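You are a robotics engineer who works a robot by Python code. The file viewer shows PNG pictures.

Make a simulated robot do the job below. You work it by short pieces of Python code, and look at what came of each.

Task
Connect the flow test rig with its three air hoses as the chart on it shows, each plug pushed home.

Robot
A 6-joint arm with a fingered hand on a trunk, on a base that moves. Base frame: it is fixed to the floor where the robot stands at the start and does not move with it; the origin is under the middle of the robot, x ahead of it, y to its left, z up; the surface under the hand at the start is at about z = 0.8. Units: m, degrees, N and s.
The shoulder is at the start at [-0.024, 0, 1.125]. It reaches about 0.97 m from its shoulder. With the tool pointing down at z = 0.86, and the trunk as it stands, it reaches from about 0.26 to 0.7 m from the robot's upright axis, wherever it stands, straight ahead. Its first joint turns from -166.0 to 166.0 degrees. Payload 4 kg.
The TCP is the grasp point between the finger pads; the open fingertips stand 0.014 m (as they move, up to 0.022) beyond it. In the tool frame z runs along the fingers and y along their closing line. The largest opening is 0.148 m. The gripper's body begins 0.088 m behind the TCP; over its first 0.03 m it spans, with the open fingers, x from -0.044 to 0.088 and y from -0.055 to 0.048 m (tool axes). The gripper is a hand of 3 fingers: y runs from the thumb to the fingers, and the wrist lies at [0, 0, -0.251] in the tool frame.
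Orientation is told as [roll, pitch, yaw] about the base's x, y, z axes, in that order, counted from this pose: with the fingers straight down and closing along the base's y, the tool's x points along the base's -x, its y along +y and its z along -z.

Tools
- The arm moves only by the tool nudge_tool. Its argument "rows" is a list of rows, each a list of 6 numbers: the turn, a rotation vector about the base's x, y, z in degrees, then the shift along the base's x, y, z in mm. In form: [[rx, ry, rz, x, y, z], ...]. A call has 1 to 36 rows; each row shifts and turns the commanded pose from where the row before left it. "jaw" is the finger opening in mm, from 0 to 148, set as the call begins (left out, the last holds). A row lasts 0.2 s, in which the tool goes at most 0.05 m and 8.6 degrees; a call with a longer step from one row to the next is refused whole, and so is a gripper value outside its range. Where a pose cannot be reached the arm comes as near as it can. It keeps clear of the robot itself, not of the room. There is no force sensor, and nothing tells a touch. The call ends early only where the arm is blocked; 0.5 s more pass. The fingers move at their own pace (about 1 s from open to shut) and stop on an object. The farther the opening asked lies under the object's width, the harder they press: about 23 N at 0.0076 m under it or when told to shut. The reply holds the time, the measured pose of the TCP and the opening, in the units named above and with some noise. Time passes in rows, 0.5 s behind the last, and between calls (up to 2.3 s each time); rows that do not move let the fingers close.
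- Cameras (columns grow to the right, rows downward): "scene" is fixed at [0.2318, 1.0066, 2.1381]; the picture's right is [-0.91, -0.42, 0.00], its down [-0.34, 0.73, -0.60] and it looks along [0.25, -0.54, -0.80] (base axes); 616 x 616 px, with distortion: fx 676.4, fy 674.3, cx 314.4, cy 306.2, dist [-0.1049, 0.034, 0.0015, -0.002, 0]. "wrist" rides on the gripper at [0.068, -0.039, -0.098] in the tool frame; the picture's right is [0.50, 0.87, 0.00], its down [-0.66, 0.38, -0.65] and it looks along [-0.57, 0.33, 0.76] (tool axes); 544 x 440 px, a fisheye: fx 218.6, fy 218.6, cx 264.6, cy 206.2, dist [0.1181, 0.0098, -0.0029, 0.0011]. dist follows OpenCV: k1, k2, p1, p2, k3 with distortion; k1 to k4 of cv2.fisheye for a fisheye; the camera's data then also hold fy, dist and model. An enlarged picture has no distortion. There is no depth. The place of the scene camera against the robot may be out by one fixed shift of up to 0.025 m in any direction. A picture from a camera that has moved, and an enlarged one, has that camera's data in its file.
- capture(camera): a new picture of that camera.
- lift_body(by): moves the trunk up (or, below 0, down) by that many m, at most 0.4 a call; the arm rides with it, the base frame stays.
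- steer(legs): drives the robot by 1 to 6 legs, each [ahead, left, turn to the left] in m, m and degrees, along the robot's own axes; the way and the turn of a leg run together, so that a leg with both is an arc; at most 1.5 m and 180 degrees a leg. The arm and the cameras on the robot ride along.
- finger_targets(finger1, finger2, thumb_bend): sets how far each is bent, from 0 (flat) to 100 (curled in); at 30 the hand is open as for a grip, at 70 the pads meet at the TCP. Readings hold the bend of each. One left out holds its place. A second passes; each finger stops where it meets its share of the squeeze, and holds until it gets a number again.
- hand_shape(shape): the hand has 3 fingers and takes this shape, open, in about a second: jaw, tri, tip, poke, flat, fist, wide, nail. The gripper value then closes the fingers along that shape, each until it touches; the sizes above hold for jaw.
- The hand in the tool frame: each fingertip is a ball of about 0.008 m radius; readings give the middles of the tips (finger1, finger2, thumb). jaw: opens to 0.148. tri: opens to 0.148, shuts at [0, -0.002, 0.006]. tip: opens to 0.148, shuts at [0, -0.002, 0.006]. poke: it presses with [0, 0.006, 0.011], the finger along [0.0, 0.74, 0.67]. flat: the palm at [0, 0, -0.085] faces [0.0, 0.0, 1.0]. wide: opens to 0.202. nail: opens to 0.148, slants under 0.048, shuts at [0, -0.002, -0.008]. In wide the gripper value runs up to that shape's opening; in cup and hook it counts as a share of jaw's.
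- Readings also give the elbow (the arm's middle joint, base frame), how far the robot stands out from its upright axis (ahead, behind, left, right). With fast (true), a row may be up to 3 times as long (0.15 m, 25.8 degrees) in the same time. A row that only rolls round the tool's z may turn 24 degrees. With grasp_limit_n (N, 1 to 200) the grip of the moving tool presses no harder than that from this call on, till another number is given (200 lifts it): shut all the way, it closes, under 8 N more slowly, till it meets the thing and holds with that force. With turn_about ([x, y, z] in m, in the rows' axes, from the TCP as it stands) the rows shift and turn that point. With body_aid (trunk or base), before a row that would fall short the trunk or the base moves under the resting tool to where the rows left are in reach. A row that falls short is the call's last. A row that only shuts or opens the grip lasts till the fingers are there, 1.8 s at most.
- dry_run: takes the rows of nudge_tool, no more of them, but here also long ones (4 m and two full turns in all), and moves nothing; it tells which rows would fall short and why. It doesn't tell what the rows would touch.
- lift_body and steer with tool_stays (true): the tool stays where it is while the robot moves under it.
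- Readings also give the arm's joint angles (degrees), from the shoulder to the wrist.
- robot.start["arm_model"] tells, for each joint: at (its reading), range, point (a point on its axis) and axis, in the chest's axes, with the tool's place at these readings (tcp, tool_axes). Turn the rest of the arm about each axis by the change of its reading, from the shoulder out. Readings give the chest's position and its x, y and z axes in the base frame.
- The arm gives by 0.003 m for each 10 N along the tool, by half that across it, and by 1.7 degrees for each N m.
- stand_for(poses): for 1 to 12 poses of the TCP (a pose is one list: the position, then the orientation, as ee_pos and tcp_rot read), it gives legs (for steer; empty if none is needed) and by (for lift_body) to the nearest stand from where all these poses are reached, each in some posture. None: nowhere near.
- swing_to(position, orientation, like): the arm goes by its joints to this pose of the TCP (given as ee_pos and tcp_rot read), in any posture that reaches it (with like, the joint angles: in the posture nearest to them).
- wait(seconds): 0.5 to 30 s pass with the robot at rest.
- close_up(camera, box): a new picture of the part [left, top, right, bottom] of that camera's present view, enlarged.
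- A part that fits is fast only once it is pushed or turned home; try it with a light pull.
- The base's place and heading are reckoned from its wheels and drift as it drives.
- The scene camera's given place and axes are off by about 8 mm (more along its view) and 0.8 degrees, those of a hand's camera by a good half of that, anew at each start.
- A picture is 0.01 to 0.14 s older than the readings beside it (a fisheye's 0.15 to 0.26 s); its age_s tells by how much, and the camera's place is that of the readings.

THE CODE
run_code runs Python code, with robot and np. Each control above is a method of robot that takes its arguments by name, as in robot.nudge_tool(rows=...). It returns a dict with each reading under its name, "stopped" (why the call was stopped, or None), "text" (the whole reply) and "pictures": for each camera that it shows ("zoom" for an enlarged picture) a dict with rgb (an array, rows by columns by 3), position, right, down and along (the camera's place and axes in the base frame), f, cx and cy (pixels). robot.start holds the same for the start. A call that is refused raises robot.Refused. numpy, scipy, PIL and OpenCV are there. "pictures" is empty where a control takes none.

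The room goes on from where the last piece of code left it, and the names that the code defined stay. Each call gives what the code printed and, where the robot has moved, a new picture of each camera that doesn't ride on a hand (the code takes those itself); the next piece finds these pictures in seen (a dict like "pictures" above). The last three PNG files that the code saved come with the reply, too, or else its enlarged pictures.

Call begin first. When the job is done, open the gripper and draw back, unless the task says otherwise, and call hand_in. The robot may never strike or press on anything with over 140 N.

Request:
begin()

```text
The code runs in /workdir/runs/start0.
time: 0.0
ee_pos: [0.3353, 0.0816, 1.2905]
tcp_rot: [0.1, 0.2, -0.1]
gripper_width: 0.148
shape: jaw
bend: [30.0, 30.0, 30.0]
fingertips: [[0.0711, 0.041, 0.0067], [-0.0714, 0.0409, 0.0059], [0.0001, -0.0825, 0.0056]]
joint angles: [-15.2, -9.6, 0.0, 92.0, -2.0, 90.2, -75.0]
elbow: [0.0022, -0.0057, 1.5006]
trunk travel left (down, up): [-0.275, 0.042]
robot x, y, heading: [0.0005, -0.0015, 0.4]
stands out: [0.418, 0.278, 0.35, 0.26]
chest position: [-0.0547, 0.0003, 1.1292]
chest axes: [[0.9912, 0.0, -0.1322], [0.0, 1.0, 0.0], [0.1322, 0.0, 0.9912]]
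at 0 s; pictures: scene
```

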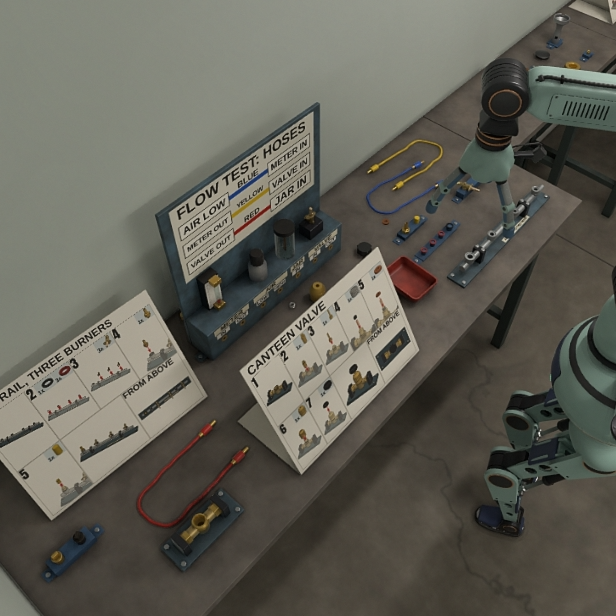

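```python
from PIL import Image
print(robot.start.keys())
print(robot.start['arm_model'])
r=robot.close_up(camera='scene',box=[150,90,370,370]); z=r['pictures']['zoom']; print({k:v for k,v in z.items() if k!='rgb'}, z['rgb'].shape)
Image.fromarray(z['rgb']).save('a.png')
r=robot.close_up(camera='scene',box=[350,120,480,250]); z=r['pictures']['zoom']
Image.fromarray(z['rgb']).save('b.png')
r=robot.capture(camera='wrist'); z=r['pictures']['wrist']; print({k:v for k,v in z.items() if k!='rgb'}, z['rgb'].shape)
Image.fromarray(z['rgb']).save('c.png')
print({k:v for k,v in robot.start['pictures']['scene'].items() if k!='rgb'})
```

```text
dict_keys(['stopped', 'text', 'time', 'ee_pos', 'tcp_rot', 'gripper_width', 'shape', 'bend', 'fingertips', 'joint angles', 'elbow', 'trunk travel left (down, up)', 'robot x, y, heading', 'stands out', 'chest position', 'chest axes', 'pictures', 'arm_model'])
{'at': [-15.16, -9.55, 0.0, 91.97, -1.99, 90.22, -74.97], 'range': [[-164.0, 164.0], [-84.0, 118.0], [0.0, 0.0], [2.0, 147.0], [-164.0, 164.0], [-115.0, 115.0], [-172.0, 172.0]], 'point': [[0.03, 0.0, -0.1675], [0.03, 0.0, 0.0], [0.012, -0.0049, 0.1108], [0.0062, -0.0064, 0.3755], [0.1072, 0.0209, 0.4278], [0.332, 0.0818, 0.4588], [0.3413, 0.0818, 0.3894]], 'axis': [[0.0, 0.0, -1.0], [-0.2615, 0.9652, 0.0], [0.0, 0.0, 0.0], [-0.2615, 0.9652, 0.0], [0.9568, 0.2592, 0.132], [-0.2569, 0.9658, -0.0344], [0.1327, 0.0, -0.9912]], 'slides': [False, False, False, False, False, False, False], 'tcp': [0.3653, 0.0818, 0.2104], 'tool_axes': [[-0.9912, 0.0001, -0.1327], [0.0001, 1.0, 0.0], [0.1327, 0.0, -0.9912]]}
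{'position': array([0.2318, 1.0066, 2.1381]), 'right': array([-0.9079, -0.4192,  0.    ]), 'down': array([-0.3362,  0.728 , -0.5975]), 'along': array([ 0.2505, -0.5425, -0.8019]), 'f': 1462.0, 'cx': 427.3, 'cy': 476.9, 'age_s': 0.077} (616, 616, 3)
{'position': array([0.2679, 0.0415, 1.3882]), 'right': array([-4.994e-01,  8.664e-01, -3.000e-04]), 'down': array([0.6548, 0.3776, 0.6548]), 'along': array([ 0.5673,  0.3269, -0.7558]), 'f': 218.6, 'cx': 264.6, 'cy': 206.2, 'fy': 218.6, 'dist': array([ 0.1181,  0.0098, -0.0029,  0.0011]), 'model': 'fisheye', 'age_s': 0.189} (440, 544, 3)
{'position': array([0.2318, 1.0066, 2.1381]), 'right': array([-0.9079, -0.4192,  0.    ]), 'down': array([-0.3362,  0.728 , -0.5975]), 'along': array([ 0.2505, -0.5425, -0.8019]), 'f': 676.4, 'cx': 314.4, 'cy': 306.2, 'fy': 674.3, 'dist': array([-0.1049,  0.034 ,  0.0015, -0.002 ,  0.    ]), 'model': 'radial', 'age_s': 0.077}
at 0 s; pictures: a.png, b.png, c.png
```

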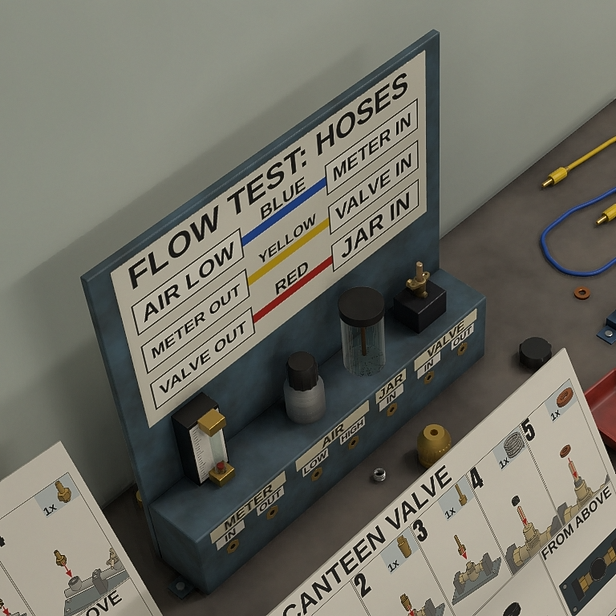

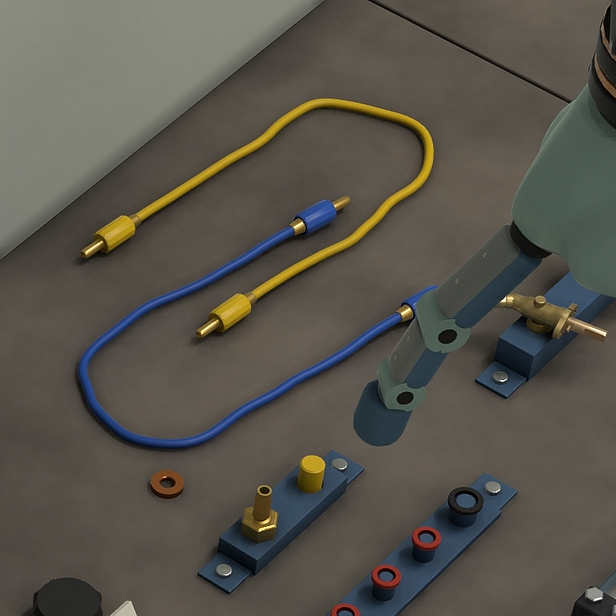

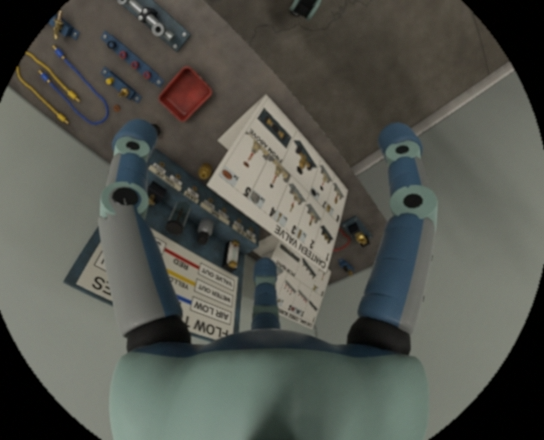

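```python
import cv2
from scipy.spatial.transform import Rotation as Rot
np.set_printoptions(precision=4,suppress=True,linewidth=160)
def ray(p,u,v):
    f=p['f']; fy=p.get('fy',f)
    K=np.array([[f,0,p['cx']],[0,fy,p['cy']],[0,0,1.]])
    pt=np.array([[[u,v]]],float)
    m=p.get('model')
    if m=='fisheye': x,y=cv2.fisheye.undistortPoints(pt,K,np.array(p['dist'],float))[0,0]
    elif m=='radial': x,y=cv2.undistortPoints(pt,K,np.array(p['dist'],float))[0,0]
    else: x,y=(u-p['cx'])/f,(v-p['cy'])/fy
    d=x*np.array(p['right'])+y*np.array(p['down'])+np.array(p['along'])
    return np.array(p['position'],float),d/np.linalg.norm(d)
def onz(p,u,v,z=0.8):
    o,d=ray(p,u,v); return o+d*(z-o[2])/d[2]
def proj(p,P):
    P=np.atleast_2d(np.array(P,float))-p['position']
    c=np.stack([P@p['right'],P@p['down'],P@p['along']],1)
    f=p['f']; fy=p.get('fy',f); m=p.get('model')
    if m=='fisheye':
        r=np.hypot(c[:,0],c[:,1]); th=np.arctan2(r,c[:,2]); k=p['dist']
        td=th*(1+k[0]*th**2+k[1]*th**4+k[2]*th**6+k[3]*th**8)
        return np.stack([f*td*c[:,0]/r+p['cx'],fy*td*c[:,1]/r+p['cy']],1)
    K=np.array([[f,0,p['cx']],[0,fy,p['cy']],[0,0,1.]])
    d=np.array(p['dist'],float) if m=='radial' else np.zeros(5)
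    return cv2.projectPoints(c,np.zeros(3),np.zeros(3),K,d)[0][:,0]
def tri(rays):
    A=np.zeros((3,3));b=np.zeros(3)
    for o,d in rays:
        M=np.eye(3)-np.outer(d,d);A+=M;b+=M@o
    P=np.linalg.solve(A,b)
    return P,[round(float(np.linalg.norm(np.cross(P-o,d))),4) for o,d in rays]
S=robot.start['pictures']['scene']
pts={'rig FL bottom':(209,360),'rig FR bottom':(340,249),'easel FL':(301,474),'easel FR':(420,347),'easel BL':(237,424),'table front1':(581,201),'table front2':(210,612),'wall1':(423,117),'red plug1':(208,428),'red plug2':(241,456),'red bend':(150,520),'y1':(374,168),'y2':(399,185),'b1':(417,166),'b2':(438,184),'bbend':(370,205),'ybend':(435,143),'tray':(412,278),'easel2 FR':(207,397),'easel2 FL':(52,519),'brass':(318,293),'cap':(364,250),'nut':(292,305)}
for k,(u,v) in pts.items(): print(k,onz(S,u,v))
# top down rectified
def ortho(p,x0,x1,y0,y1,z,res):
    xs=np.arange(x1,x0,-res); ys=np.arange(y1,y0,-res)
    X,Y=np.meshgrid(xs,ys,indexing='ij')
    uv=proj(p,np.stack([X.ravel(),Y.ravel(),np.full(X.size,z)],1)).reshape(*X.shape,2).astype(np.float32)
    return cv2.remap(p['rgb'],uv[...,0],uv[...,1],cv2.INTER_CUBIC)
im=ortho(S,0.2,1.0,-0.9,0.9,0.8,0.0015)
Image.fromarray(im).save('a.png')
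r=robot.close_up(camera='scene',box=[120,400,270,550]); z=r['pictures']['zoom']
Image.fromarray(z['rgb']).save('b.png')
r=robot.close_up(camera='scene',box=[190,210,360,380]); z=r['pictures']['zoom']; ZR=z
Image.fromarray(z['rgb']).save('c.png')
```

```text
rig FL bottom [0.8072 0.3469 0.8   ]
rig FR bottom [ 0.6676 -0.0983  0.8   ]
easel FL [0.4911 0.5114 0.8   ]
easel FR [0.372  0.1061 0.8   ]
easel BL [0.6683 0.4652 0.8   ]
table front1 [ 0.1152 -0.5606  0.8   ]
table front2 [0.5266 0.8334 0.8   ]
wall1 [ 0.6516 -0.7245  0.8   ]
red plug1 [0.7212 0.5006 0.8   ]
red plug2 [0.6243 0.5283 0.8   ]
red bend [0.7245 0.7303 0.8   ]
y1 [ 0.7036 -0.4326  0.8   ]
y2 [ 0.6117 -0.3955  0.8   ]
b1 [ 0.5918 -0.4952  0.8   ]
b2 [ 0.5111 -0.4478  0.8   ]
bbend [ 0.657  -0.2845  0.8   ]
ybend [ 0.5767 -0.6188  0.8   ]
tray [ 0.4612 -0.0851  0.8   ]
easel2 FR [0.7619 0.4344 0.8   ]
easel2 FL [0.9071 0.8161 0.8   ]
brass [0.6589 0.06   0.8   ]
cap [ 0.6088 -0.1217  0.8   ]
nut [0.7016 0.1212 0.8   ]
at 0 s; pictures: a.png, b.png, c.png
```

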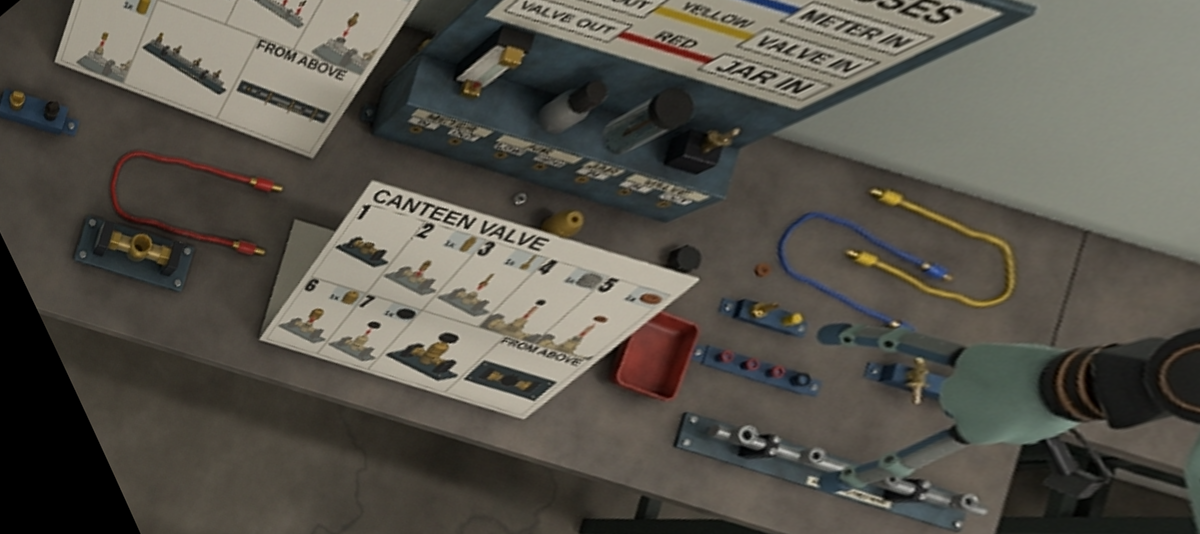

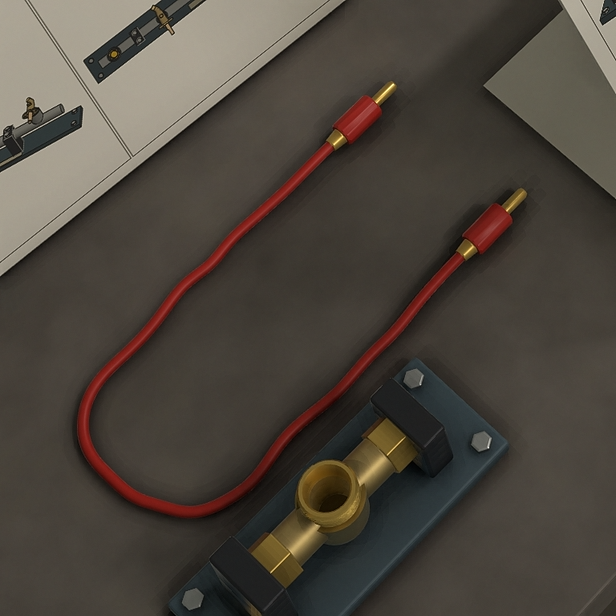

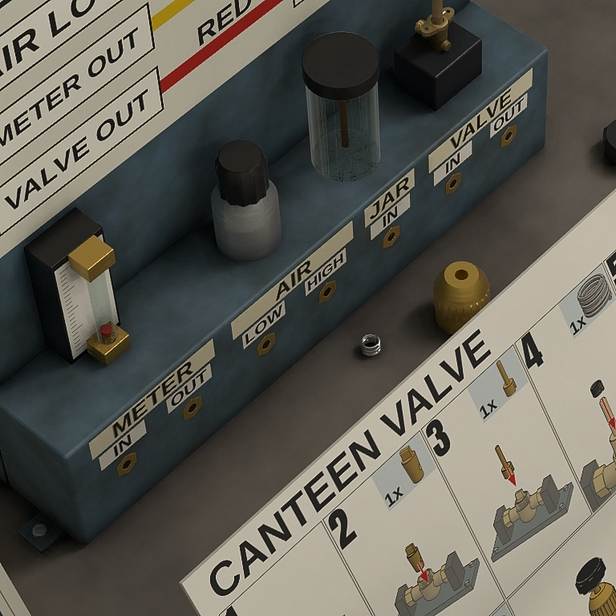

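```python
R0=np.diag([-1.,1,-1])
def rpy2R(r): return Rot.from_euler('xyz',r,degrees=True).as_matrix()@R0
def R2rpy(R): return Rot.from_matrix(R@R0.T).as_euler('xyz',degrees=True)
TH=-16.4
def Rz(a): return Rot.from_euler('z',a,degrees=True).as_matrix()
def T2B(p): return Rz(TH)@np.array(p,float)
def B2T(p): return Rz(-TH)@np.array(p,float)
def Rt(yaw,lean,roll=0):
    # yaw in table frame; lean>0: fingers point forward (toward heading)
    return Rz(TH+yaw)@Rot.from_euler('y',-lean,degrees=True).as_matrix()@Rot.from_euler('x',roll,degrees=True).as_matrix()@R0
last=robot.start
def rd():
    global last
    last=robot.wait(seconds=0.5); return last
def pose(r=None):
    r=r or last
    return np.array(r['ee_pos']),rpy2R(r['tcp_rot'])
def mkrows(dp,dR,step=0.03,astep=6):
    rv=Rot.from_matrix(dR).as_rotvec(degrees=True)
    n=max(1,int(np.ceil(max(np.linalg.norm(dp)/step,np.linalg.norm(rv)/astep))))
    return [list(map(float,np.r_[rv/n,np.array(dp)*1000/n]))]*n
def run(rows,**kw):
    global last
    for i in range(0,len(rows),36):
        last=robot.nudge_tool(rows=rows[i:i+36],**kw)
        if last['stopped']: print('STOPPED',last['stopped']); print(last['text']); return False
    return True
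def goto(p,R=None,step=0.03,astep=6,**kw):
    p0,Rc=pose()
    ok=run(mkrows(np.array(p)-p0,np.eye(3) if R is None else R@Rc.T,step,astep),**kw)
    p1,R1=pose()
    e=np.linalg.norm(p1-p)
    if e>0.003: print('goto err',p1-p, last['text'][:400])
    return ok
def st():
    p,R=pose(); print('T',B2T(p),'rpy',last['tcp_rot'],'w',last['gripper_width'],'bend',last['bend'],'q',last['joint angles'],'base',last['robot x, y, heading'],'t',last['time'])
def cap(name=None,box=None,cam='wrist'):
    r=robot.capture(camera=cam) if box is None else robot.close_up(camera=cam,box=[int(round(b)) for b in box])
    z=dict(r['pictures'][cam if box is None else 'zoom'])
    z['read']={k:v for k,v in r.items() if k!='pictures'}
    if name: Image.fromarray(z['rgb']).save(name)
    return z
for i in range(5):
    r=rd(); print(r['ee_pos'],r['tcp_rot'],r['robot x, y, heading'],r['joint angles'])
print(robot.dry_run(rows=mkrows(T2B([0.55,0.3,1.22])-pose()[0],Rt(0,0)@pose()[1].T))['text'])
goto(T2B([0.55,0.3,1.22]),Rt(0,0)); st()
W1=cap('a.png')
W1z=cap('b.png',[120,20,400,300]); print(W1z['read'].keys(), W1z['rgb'].shape)
```

```text
[0.3354, 0.0816, 1.2906] [0.1, 0.2, -0.1] [0.0005, -0.0015, 0.4] [-15.2, -9.6, 0.0, 92.0, -2.0, 90.2, -75.0]
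[0.3353, 0.0816, 1.2905] [0.1, 0.2, -0.1] [0.0005, -0.0015, 0.4] [-15.2, -9.6, 0.0, 92.0, -2.0, 90.2, -75.0]
[0.3353, 0.0816, 1.2905] [0.1, 0.2, -0.1] [0.0005, -0.0015, 0.4] [-15.2, -9.6, 0.0, 92.0, -2.0, 90.2, -75.0]
[0.3353, 0.0816, 1.2905] [0.1, 0.2, -0.1] [0.0005, -0.0015, 0.4] [-15.2, -9.6, 0.0, 92.0, -2.0, 90.2, -75.0]
[0.3353, 0.0816, 1.2905] [0.1, 0.2, -0.1] [0.0005, -0.0015, 0.4] [-15.2, -9.6, 0.0, 92.0, -2.0, 90.2, -75.0]
would fall short: row 10 (row 10: the arm is stretched; short by 0.016 m and 1.0 degrees; no clear posture reaches the last pose from here; it does with the base 0.1 m ahead and 0.0 to the left; it does with the tool turned by [14.0, -26.0, 0.0] degrees about the base axes; with body_aid the robot looks for a place from which the rows are in reach)
fingertips at the last pose, as now bent (base frame): [[0.556, 0.192, 1.213], [0.692, 0.152, 1.214], [0.59, 0.054, 1.214]]
goto err [-0.0145 -0.0035  0.0016] time: 5.1
ee_pos: [0.5978, 0.129, 1.2216]
tcp_rot: [-0.2, -0.3, -15.3]
gripper_width: 0.148
shape: jaw
bend: [30.0, 30.0, 30.0]
fingertips: [[0.0711, 0.041, 0.0067], [-0.0714, 0.0409, 0.0059], [0.0001, -0.0825, 0.0056]]
joint angles: [-12.9, 47.4, 0.0, 13.5, -2.2, 111.5, -62.8]
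elbow: [0.2947, 0.0685, 1.3094]
out of reach, approached as far as the arm can: row 10 (row 10: the arm is stretched; sho
T [0.5371 0.2925 1.2216] rpy [-0.2, -0.3, -15.3] w 0.148 bend [30.0, 30.0, 30.0] q [-12.9, 47.4, 0.0, 13.5, -2.2, 111.5, -62.8] base [0.0004, -0.0015, 0.4] t 5.1
dict_keys(['stopped', 'text', '1.46 times; it has an f, cx and cy of its own']) (544, 544, 3)
at 5 s; pictures: scene, a.png, b.png
```

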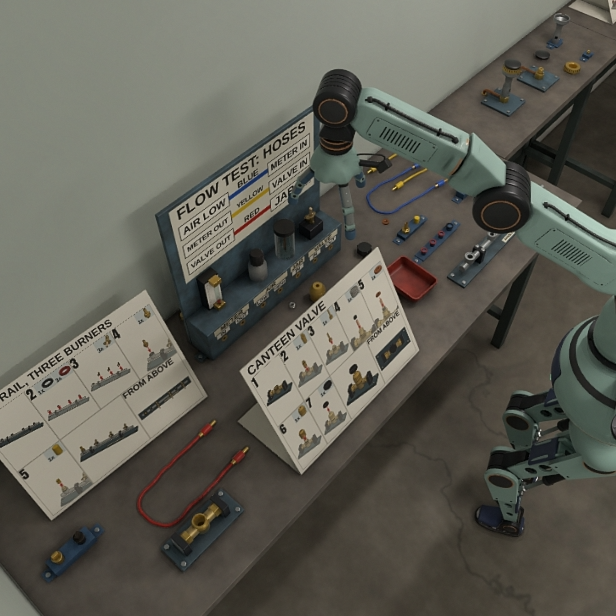

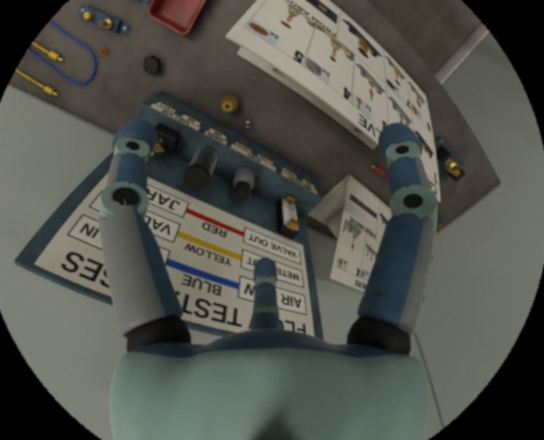

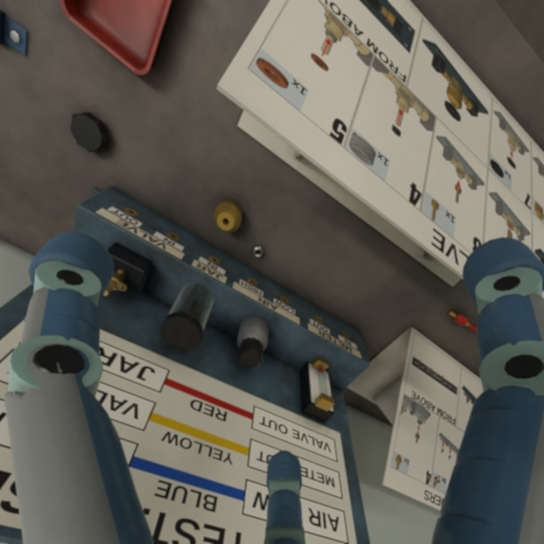

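```python
def tT(*obs):
    P,e=tri([ray(p,u,v) for p,u,v in obs]); return B2T(P),e
print('ridge R',tT((S,378,246),(W1z,218,88)))
print('rig top FR',tT((ZR,546,50),(W1z,78,205)))
print('rig bot FR',tT((ZR,545,148),(W1z,112,187)))
print('rig top FL',tT((ZR,75,458),(W1z,366,362)))
print('brass top',tT((ZR,462,274),(W1z,226,218)))
print('spring',tT((ZR,371,344),(W1z,258,251)))
print('cap',tT((S,364,248),(W1z,88,131)))
print('valve out',tT((ZR,508,135),(W1z,130,212)))
print('meter in',tT((ZR,126,464),(W1z,350,336)))
print('jar top',tT((ZR,340,55),(W1z,183,333)))
print('board TR',tT((S,319,102),(W1,16,262)))
for z in (1.0,1.05,1.1): print(z,B2T(onz(S,246,387,z)),B2T(onz(S,378,246,z)))
E=cap('a.png',[220,360,330,480],'scene')
H=cap('b.png',[280,100,400,240],'scene')
```

```text
ridge R (array([0.4827, 0.209 , 1.0459]), [0.006, 0.006])
rig top FR (array([0.6846, 0.0815, 0.8802]), [0.0054, 0.0054])
rig bot FR (array([0.6851, 0.0788, 0.7722]), [0.0064, 0.0064])
rig top FL (array([0.681 , 0.5462, 0.8892]), [0.0091, 0.0091])
brass top (array([0.6196, 0.2454, 0.8313]), [0.0039, 0.0039])
spring (array([0.6483, 0.3103, 0.7933]), [0.0058, 0.0058])
cap (array([0.6311, 0.0426, 0.7887]), [0.0029, 0.0029])
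valve out (array([0.6814, 0.126 , 0.8295]), [0.0056, 0.0056])
meter in (array([0.6744, 0.5127, 0.8482]), [0.0068, 0.0068])
jar top (array([0.7119, 0.2581, 0.9964]), [0.004, 0.004])
board TR (array([0.7377, 0.1024, 1.2378]), [0.0007, 0.0007])
1.0 [0.4675 0.6264 1.    ] [0.5005 0.1707 1.    ]
1.05 [0.4442 0.6442 1.05  ] [0.4758 0.2085 1.05  ]
1.1 [0.421 0.662 1.1  ] [0.4511 0.2463 1.1   ]
at 5 s; pictures: a.png, b.png
```

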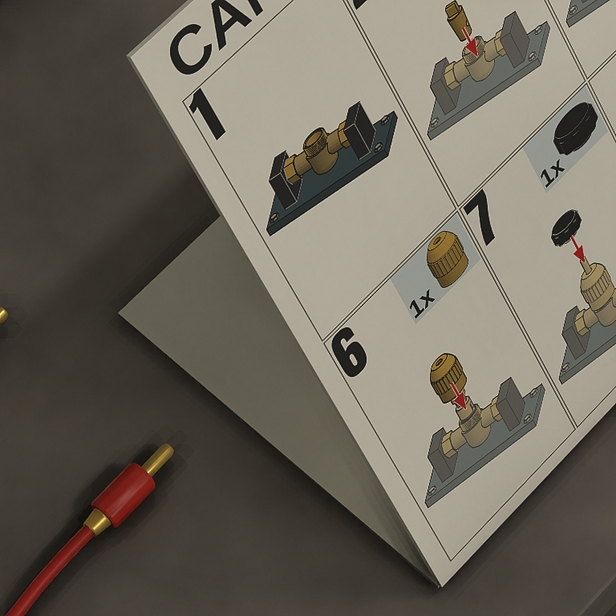

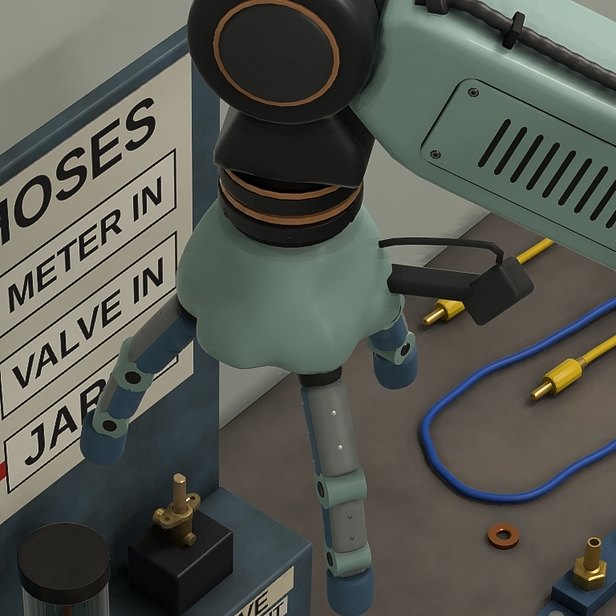

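```python
goto(T2B([0.42,0.3,1.22]),Rt(0,0)); st()
ims=[]
def hz(sz=70):
    p,R=pose(); uv=proj(S,p-0.04*R[:,2])[0]
    return cap(None,[uv[0]-sz/2,uv[1]-sz/2,uv[0]+sz/2,uv[1]+sz/2],'scene')
for j in (60,30,16,0):
    run([[0]*6]*5,jaw=j); print(j,last['gripper_width'],last['bend'],last['fingertips'])
    if j in (16,0): ims.append(hz(90)['rgb'])
Image.fromarray(np.hstack(ims)).save('a.png')
cap('b.png')
for sh in ('tri','tip','nail','jaw'):
    r=robot.hand_shape(shape=sh); print(sh,r['bend'],r['fingertips'])
    for j in (30,16):
        run([[0]*6]*5,jaw=j); print(j,last['gripper_width'],last['bend'],last['fingertips'])
    if sh=='nail': Image.fromarray(hz(90)['rgb']).save('c.png')
```

```text
goto err [-0.0009  0.0028  0.0018] time: 6.5
ee_pos: [0.4867, 0.172, 1.2218]
tcp_rot: [0.1, -0.2, -16.3]
gripper_width: 0.148
shape: jaw
bend: [30.0, 30.0, 30.0]
fingertips: [[0.0711, 0.041, 0.0067], [-0.0714, 0.0409, 0.0059], [0.0001, -0.0825, 0.0056]]
joint angles: [-20.4, 17.5, 0.0, 67.9, -2.6, 87.1, -53.4]
elbow: [0.1589, 0.0494, 1.4477]
joints allow a turn about the tool's z of: [220.0, -110.0]
trunk travel left (down, up): [-
T [0.4183 0.3024 1.2218] rpy [0.1, -0.2, -16.3] w 0.148 bend [30.0, 30.0, 30.0] q [-20.4, 17.5, 0.0, 67.9, -2.6, 87.1, -53.4] base [0.0005, -0.0015, 0.4] t 6.5
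60 0.0608 [54.0, 54.0, 53.0] [[0.0326, 0.0188, 0.0058], [-0.0328, 0.0194, 0.0058], [-0.0004, -0.0379, 0.0064]]
30 0.0283 [62.0, 62.0, 62.0] [[0.0194, 0.01, 0.0061], [-0.0182, 0.01, 0.0057], [-0.0002, -0.0238, 0.0055]]
16 0.0159 [66.0, 66.0, 66.0] [[0.013, 0.0079, 0.0058], [-0.0126, 0.008, 0.006], [0.0003, -0.0162, 0.0066]]
0 0.0 [71.0, 71.0, 70.0] [[0.0056, 0.0032, 0.0053], [-0.005, 0.0041, 0.0057], [0.0005, -0.0056, 0.0062]]
tri [34.0, 34.0, 33.0] [[0.0642, 0.0375, 0.008], [-0.0639, 0.0368, 0.0082], [-0.0006, -0.0772, 0.0085]]
30 0.0287 [62.0, 62.0, 62.0] [[0.0204, 0.0117, 0.0062], [-0.0201, 0.0129, 0.0055], [0.0003, -0.0226, 0.0058]]
16 0.0163 [66.0, 66.0, 65.0] [[0.0139, 0.008, 0.0059], [-0.0139, 0.0079, 0.0068], [-0.0002, -0.0168, 0.0062]]
tip [31.0, 31.0, 33.0] [[0.0704, 0.0403, 0.0065], [-0.0693, 0.0396, 0.006], [0.0, -0.0807, 0.0056]]
30 0.0298 [62.0, 62.0, 62.0] [[0.0203, 0.0108, 0.0064], [-0.0201, 0.012, 0.0055], [-0.0001, -0.0227, 0.0061]]
16 0.0153 [66.0, 65.0, 66.0] [[0.0138, 0.0078, 0.0062], [-0.0134, 0.0086, 0.0064], [0.0002, -0.0165, 0.0062]]
nail [30.0, 31.0, 32.0] [[0.0698, 0.0404, 0.0074], [-0.0687, 0.0393, 0.0072], [-0.0001, -0.0794, 0.0071]]
30 0.0302 [67.0, 67.0, 55.0] [[0.0204, 0.0106, -0.0081], [-0.0188, 0.0107, -0.0077], [-0.0001, -0.0231, -0.0083]]
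16 0.0154 [71.0, 71.0, 59.0] [[0.0144, 0.0078, -0.008], [-0.0129, 0.0082, -0.0084], [-0.001, -0.0164, -0.0075]]
jaw [31.0, 31.0, 32.0] [[0.0695, 0.0391, 0.006], [-0.0691, 0.0403, 0.0075], [-0.0002, -0.0805, 0.0059]]
30 0.0294 [62.0, 62.0, 62.0] [[0.0204, 0.0117, 0.0055], [-0.0197, 0.0121, 0.006], [0.0003, -0.0228, 0.0059]]
16 0.0157 [66.0, 66.0, 66.0] [[0.0129, 0.0084, 0.0057], [-0.0133, 0.008, 0.0055], [0.0, -0.0159, 0.0058]]
at 38 s; pictures: scene, a.png, b.png, c.png
```

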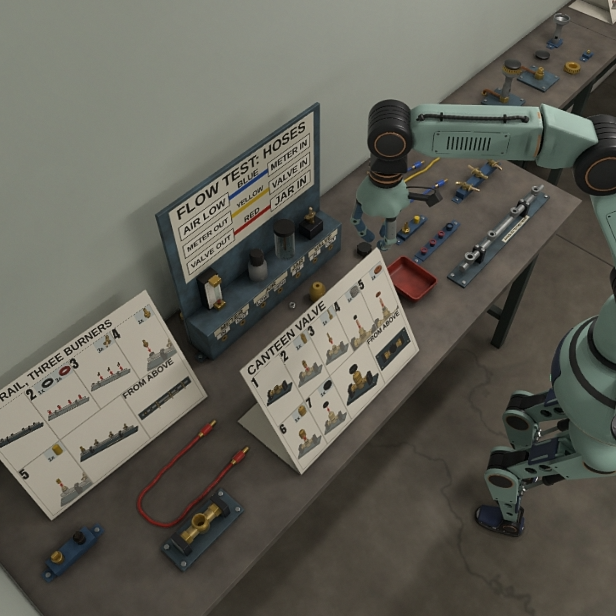

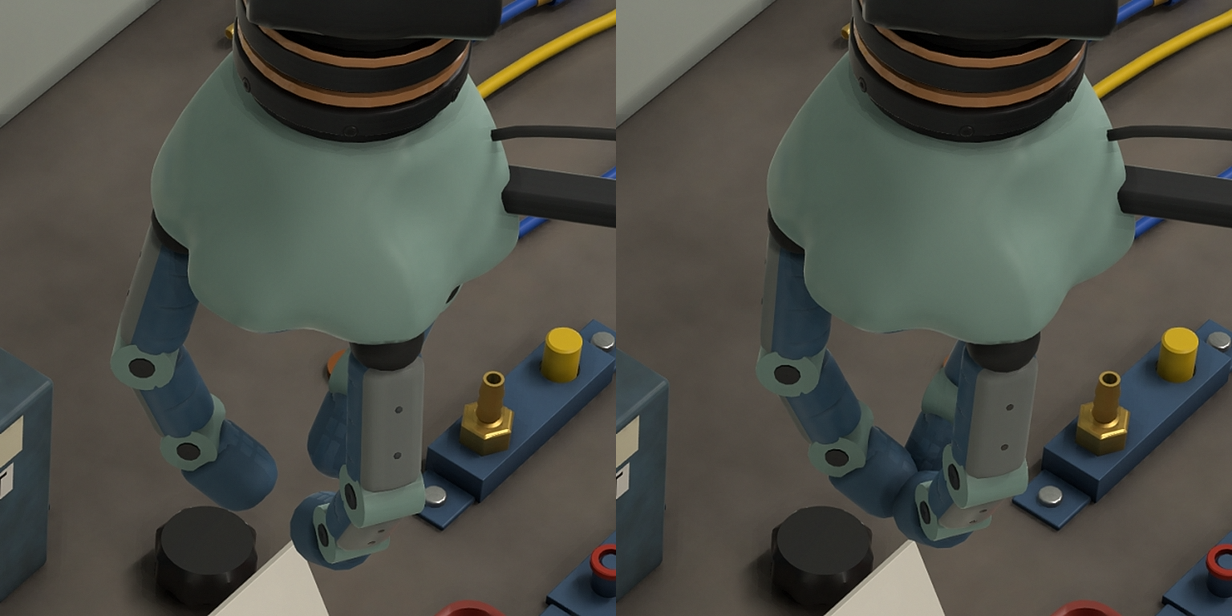

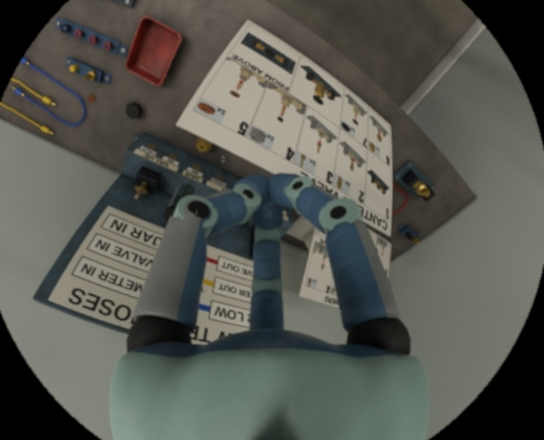

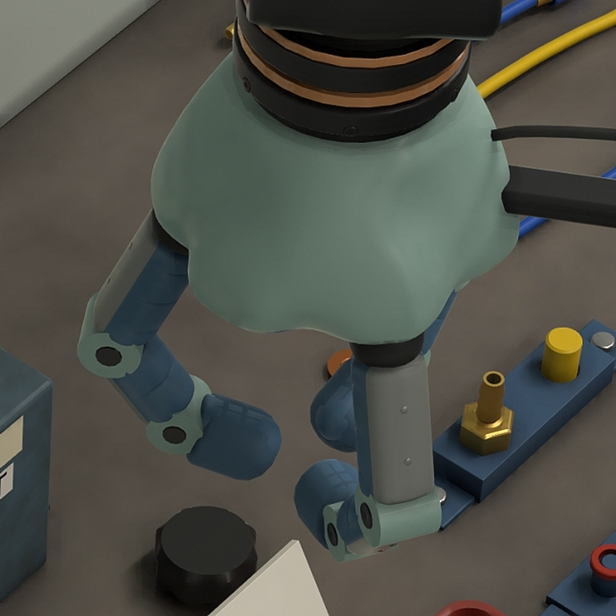

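```python
run([[0]*6]*5,jaw=100)
for b in (0,10,20,30,40,50,60,65,70,75,80,90,100):
    r=robot.finger_targets(thumb_bend=b); print(b,r['bend'],r['fingertips'][2])
    if b==100: I1=cap(None,[100,90,430,420]); 
r=robot.finger_targets(finger1=65,finger2=65); print(r['bend'],r['fingertips']); print(r['text'])
I2=cap(None,[100,90,430,420]); J2=hz(90)
Image.fromarray(np.hstack([I1['rgb'],I2['rgb']])).save('a.png')
ims=[J2['rgb']]
for sh in ('poke','fist','wide','flat'):
    r=robot.hand_shape(shape=sh); print(sh,r['bend'],r['fingertips'])
    if sh in('poke',): ims.append(hz(90)['rgb']); I3=cap('c.png')
Image.fromarray(np.hstack(ims)).save('b.png')
r=robot.hand_shape(shape='jaw')
```

```text
0 [43.0, 43.0, 33.0] [0.0003, -0.1009, -0.0048]
10 [43.0, 43.0, 26.0] [0.0003, -0.1065, -0.0081]
20 [43.0, 43.0, 25.0] [-0.0007, -0.0947, -0.0006]
30 [43.0, 43.0, 31.0] [0.0007, -0.0815, 0.0055]
40 [43.0, 43.0, 40.0] [0.0008, -0.0633, 0.0061]
50 [43.0, 43.0, 50.0] [-0.0007, -0.0452, 0.0064]
60 [43.0, 43.0, 61.0] [-0.0006, -0.0267, 0.0065]
65 [43.0, 43.0, 65.0] [0.0003, -0.0167, 0.0056]
70 [43.0, 43.0, 70.0] [0.0005, -0.0078, 0.0057]
75 [43.0, 43.0, 75.0] [-0.0004, 0.001, 0.0017]
80 [43.0, 43.0, 84.0] [0.0003, 0.0094, -0.0084]
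90 [43.0, 43.0, 94.0] [0.0004, 0.0213, -0.0258]
100 [43.0, 43.0, 100.0] [0.0, 0.0286, -0.0392]
[64.0, 64.0, 100.0] [[0.0169, 0.0101, 0.0063], [-0.0164, 0.0093, 0.0059], [-0.0005, 0.0282, -0.0385]]
time: 54.7
ee_pos: [0.4883, 0.1718, 1.2207]
tcp_rot: [0.1, -0.1, -16.3]
gripper_width: 0.0356
shape: fingers
bend: [64.0, 64.0, 100.0]
fingertips: [[0.0169, 0.0101, 0.0063], [-0.0164, 0.0093, 0.0059], [-0.0005, 0.0282, -0.0385]]
joint angles: [-20.3, 17.7, 0.0, 67.6, -2.5, 87.3, -53.5]
elbow: [0.1613, 0.0522, 1.4495]
trunk travel left (down, up): [-0.275, 0.042]
robot x, y, heading: [0.0005, -0.0015, 0.4]
stands out: [0.549, 0.278, 0.35, 0.26]
chest position: [-0.0547, 0.0003, 1.1292]
chest axes: [[0.9912, 0.0, -0.1322], [0.0, 1.0, 0.0], [0.1322, 0.0, 0.9912]]
poke [78.0, 78.0, 93.0] [[0.0164, 0.009, -0.0311], [-0.0147, 0.0088, -0.0295], [-0.0002, 0.0055, 0.0056]]
fist [86.0, 97.0, 100.0] [[-0.0148, -0.0088, -0.0176], [0.014, -0.0202, -0.0376], [0.0002, 0.0328, -0.0366]]
wide [30.0, 24.0, 11.0] [[0.0733, 0.0391, 0.0052], [-0.0786, 0.0411, 0.0018], [0.0007, -0.0982, -0.0052]]
flat [58.0, 57.0, 78.0] [[0.0197, 0.0154, 0.0155], [-0.0215, 0.011, 0.0159], [-0.0001, 0.0283, -0.0058]]
at 61 s; pictures: scene, a.png, c.png, b.png
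```

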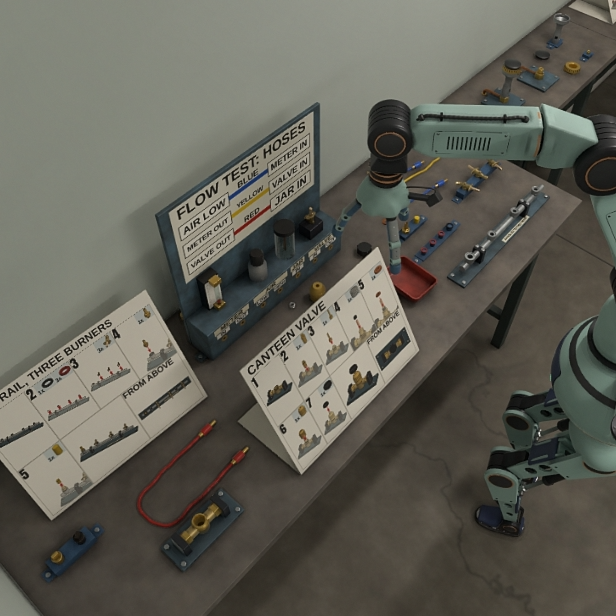

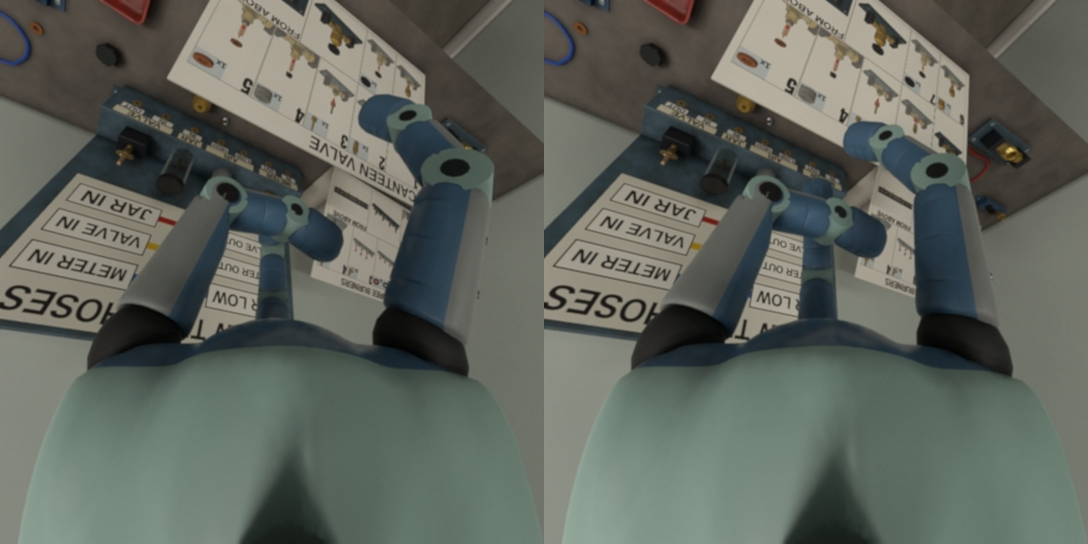

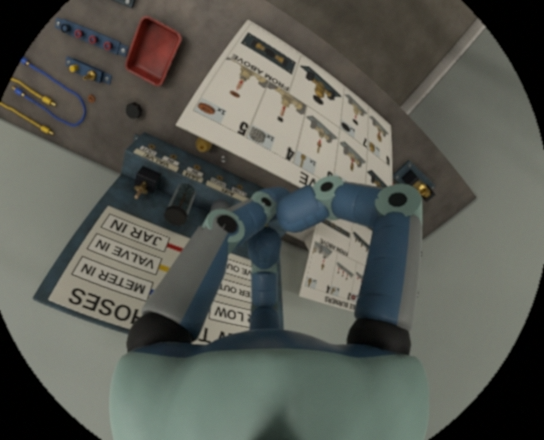

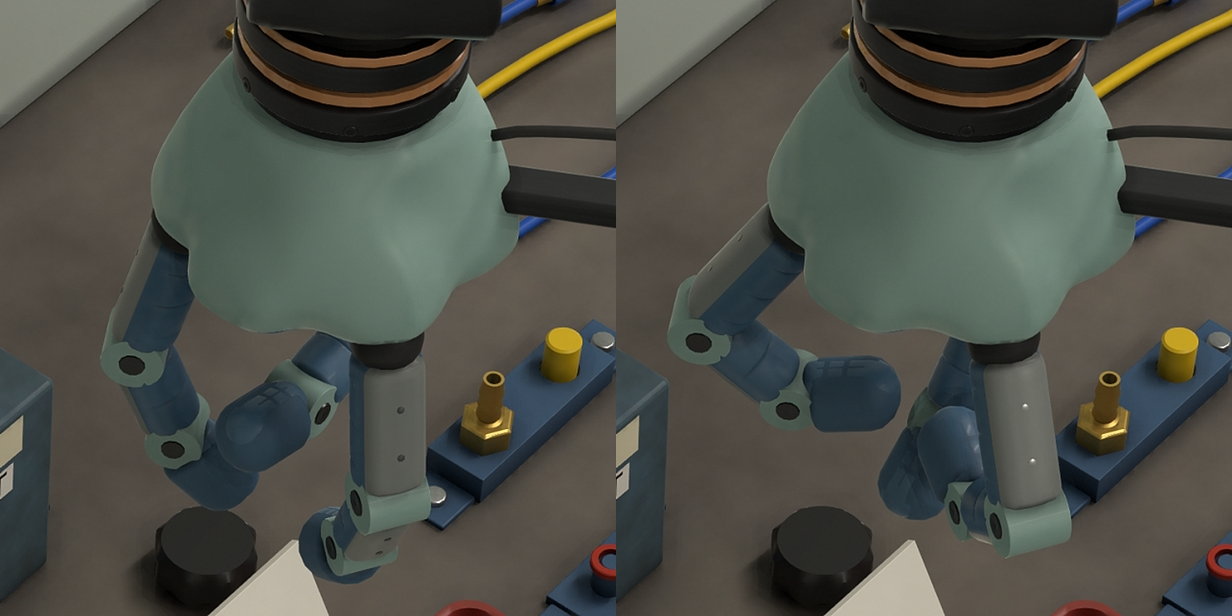

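```python
r=robot.finger_targets(finger1=55,finger2=55,thumb_bend=55)
r=robot.finger_targets(thumb_bend=100)
r=robot.finger_targets(finger1=65,finger2=65); last=r; print(r['fingertips'])
I4=cap('a.png',[170,130,400,360])
p,R=pose()
def totool(P): return R.T@(np.array(P)-p)
print('cam',totool(I4['position']))
def onplane(pic,u,v,n,d0):
    o,d=ray(pic,u,v); o=totool(o); d=R.T@d
    return o+d*(d0-o@n)/(d@n)
# I2: joints
nT=np.array([1,0,0.]); rT=np.array([0,-1,0.]); r1=np.array([.866,.5,0]); n1=np.array([.5,-.866,0])
for nm,(u,v) in {'mid':(768-544,191),'dist':(839-544,211)}.items():
    P=onplane(I2,u,v,nT,0.009); print('thumb',nm,P@rT,P[2])
for nm,(u,v) in {'mid':(936-544,170),'dist':(884-544,134),'base':(962-544,345)}.items():
    P=onplane(I2,u,v,n1,0.009); print('f1',nm,P@r1,P[2])
im=I4['rgb'].copy()
for lean,col in ((10,(255,0,0)),(20,(0,255,0)),(30,(255,255,0))):
  for sg in (1,-1):
    a=np.array([0,sg*np.cos(np.radians(lean)),np.sin(np.radians(lean))]); c=np.array([0,0.009,0.006])
    for s in (0,0.016,0.032):
        uv=proj(I4,p+R@(c+a*s))[0]; cv2.circle(im,(int(uv[0]),int(uv[1])),4,col,-1 if sg>0 else 1)
Image.fromarray(im).save('a.png')
```

```text
[[0.015, 0.0095, 0.0062], [-0.0149, 0.0091, 0.006], [-0.0006, 0.0276, -0.0387]]
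cam [ 0.0692 -0.0404 -0.0985]
thumb mid 0.024665326840550526 -0.038331393784106965
thumb dist -0.005819247233906297 -0.03456451813378213
f1 mid 0.04856295080276232 -0.04105383185290678
f1 dist 0.038394278996362635 -0.011432486597047237
f1 base 0.03681864434036616 -0.08543648013417124
at 65 s; pictures: scene, a.png
```

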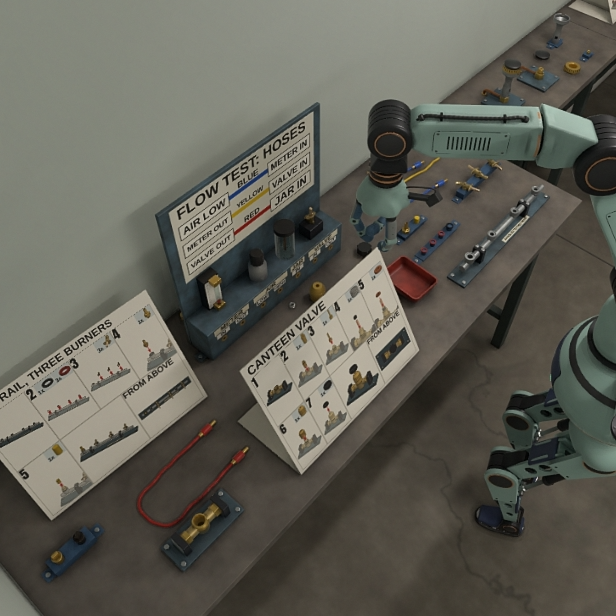

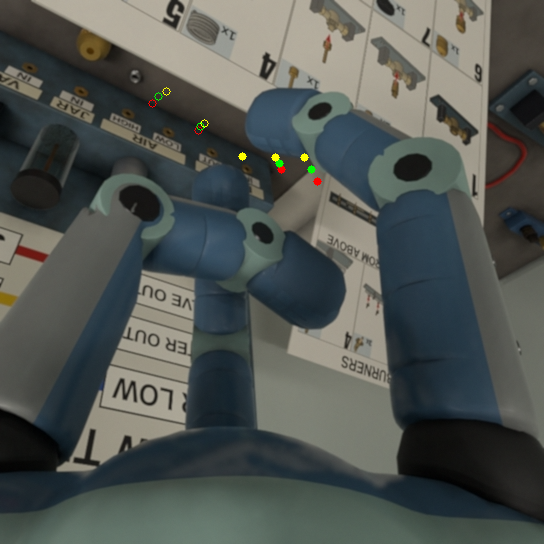

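```python
def Rg(head,lean):
    h=np.radians(head+TH); t=np.radians(lean)
    f=np.array([np.cos(h),np.sin(h),0]); l=np.array([-np.sin(h),np.cos(h),0]); up=np.array([0,0,1.])
    return np.stack([l,np.cos(t)*f+np.sin(t)*up,np.sin(t)*f-np.cos(t)*up],1)
PIN=np.array([0,0.009,0.006])
last=robot.steer(legs=[[0,0,-16.8],[0.02,0.3,0]]); print(last['text']); st()
```

```text
time: 69.1
ee_pos: [0.6241, 0.3074, 1.2223]
tcp_rot: [0.2, -0.1, -33.2]
gripper_width: 0.0357
shape: fingers
bend: [65.0, 65.0, 99.0]
fingertips: [[0.015, 0.0095, 0.0062], [-0.0149, 0.0091, 0.006], [0.0003, 0.0278, -0.0379]]
joint angles: [-20.3, 17.7, 0.0, 67.6, -2.5, 87.3, -53.5]
elbow: [0.2774, 0.2887, 1.4475]
trunk travel left (down, up): [-0.275, 0.042]
robot x, y, heading: [0.1082, 0.2886, -16.8]
stands out: [0.547, 0.278, 0.35, 0.26]
chest position: [0.056, 0.3026, 1.1294]
chest axes: [[0.9479, -0.2898, -0.1322], [0.2924, 0.9563, -0.0002], [0.1265, -0.0384, 0.9912]]
T [0.5119 0.4711 1.2223] rpy [0.2, -0.1, -33.2] w 0.0357 bend [65.0, 65.0, 99.0] q [-20.3, 17.7, 0.0, 67.6, -2.5, 87.3, -53.5] base [0.1082, 0.2886, -16.8] t 69.1
at 69 s; pictures: scene
```

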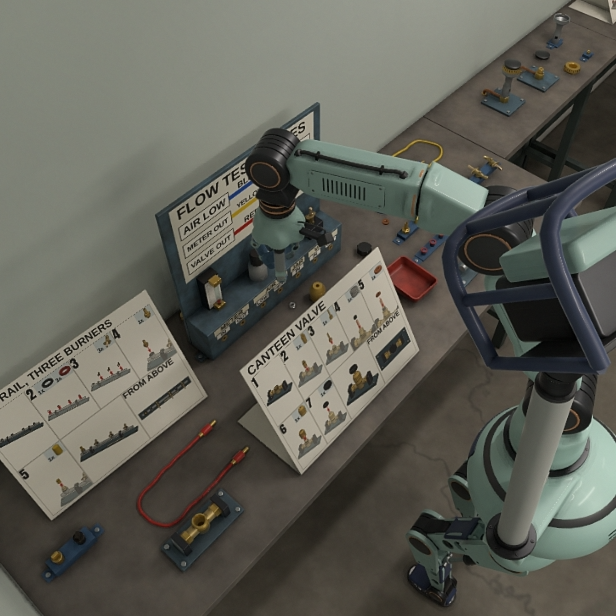

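```python
def gop(pT,head,lean,**kw):
    R=Rg(head,lean); return goto(T2B(pT)-R@PIN,R,**kw)
def pin(r=None):
    p,R=pose(r); return B2T(p+R@PIN)
def look(PT,sz,name=None,ref=None):
    ref=ref or cap()
    uv=proj(ref,T2B(PT))[0]
    x=np.clip(uv[0]-sz/2,0,544-sz); y=np.clip(uv[1]-sz/2,0,440-sz)
    return cap(name,[x,y,x+sz,y+sz])
def slook(PT,sz,name=None):
    uv=proj(S,T2B(PT))[0]
    x=np.clip(uv[0]-sz/2,0,616-sz); y=np.clip(uv[1]-sz/2,0,616-sz)
    return cap(name,[x,y,x+sz,y+sz],'scene')
gop([0.56,0.40,1.17],0,18); st()
V1=cap('a.png'); V1z=look([0.68,0.33,0.835],260,'b.png',V1)
print({k:v for k,v in V1z.items() if k not in('rgb','read')}); print(V1['read'])
```

```text
goto err [ 0.      0.0005 -0.0034] time: 72.2
ee_pos: [0.6402, 0.2291, 1.1695]
tcp_rot: [18.2, 0.2, -106.5]
gripper_width: 0.0357
shape: fingers
bend: [65.0, 65.0, 100.0]
fingertips: [[0.0154, 0.0081, 0.0058], [-0.0149, 0.0091, 0.006], [0.0003, 0.0278, -0.0379]]
joint angles: [-13.0, 8.7, 0.0, 91.1, -6.4, 55.2, 14.9]
elbow: [0.2261, 0.2706, 1.4762]
joints allow a turn about the tool's z of: [150.0, -180.0]
trunk travel left (down, 
T [0.5495 0.4005 1.1695] rpy [18.2, 0.2, -106.5] w 0.0357 bend [65.0, 65.0, 100.0] q [-13.0, 8.7, 0.0, 91.1, -6.4, 55.2, 14.9] base [0.1083, 0.2888, -16.8] t 72.2
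{'position': array([0.5947, 0.3127, 1.2524]), 'right': array([0.9311, 0.2446, 0.2703]), 'down': array([-0.0366, -0.6751,  0.7367]), 'along': array([ 0.3628, -0.6959, -0.6197]), 'f': 332.6, 'cx': 293.7, 'cy': 444.9, 'age_s': 0.192}
{'stopped': None, 'text': 'taken', 'taken': ''}
at 72 s; pictures: scene, a.png, b.png
```

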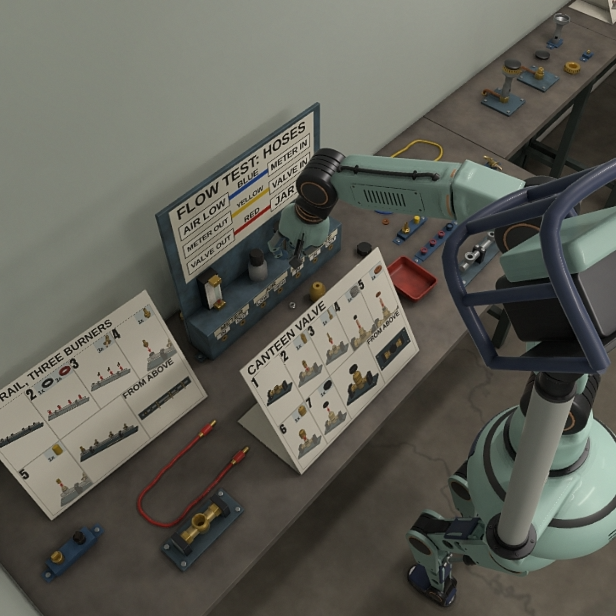

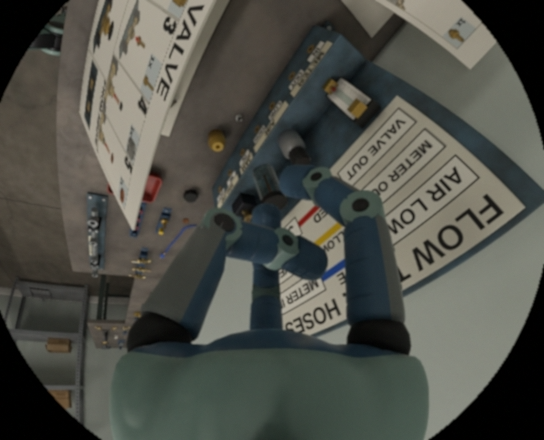

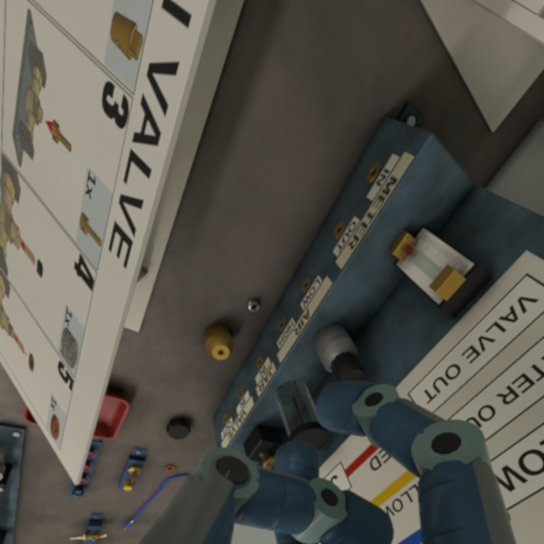

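```python
gop([0.63,0.40,1.04],0,18); rd(); st()
V2=cap('a.png')
V2z=look([0.68,0.42,0.835],200,'b.png',V2)
V2y=look([0.68,0.20,0.835],100,'c.png',V2)
```

```text
T [0.6213 0.4013 1.0436] rpy [17.9, -0.3, -106.3] w 0.0357 bend [65.0, 65.0, 99.0] q [-11.1, 25.3, 0.0, 86.7, -7.1, 43.1, 14.5] base [0.1083, 0.2887, -16.8] t 74.1
at 74 s; pictures: scene, a.png, b.png, c.png
```

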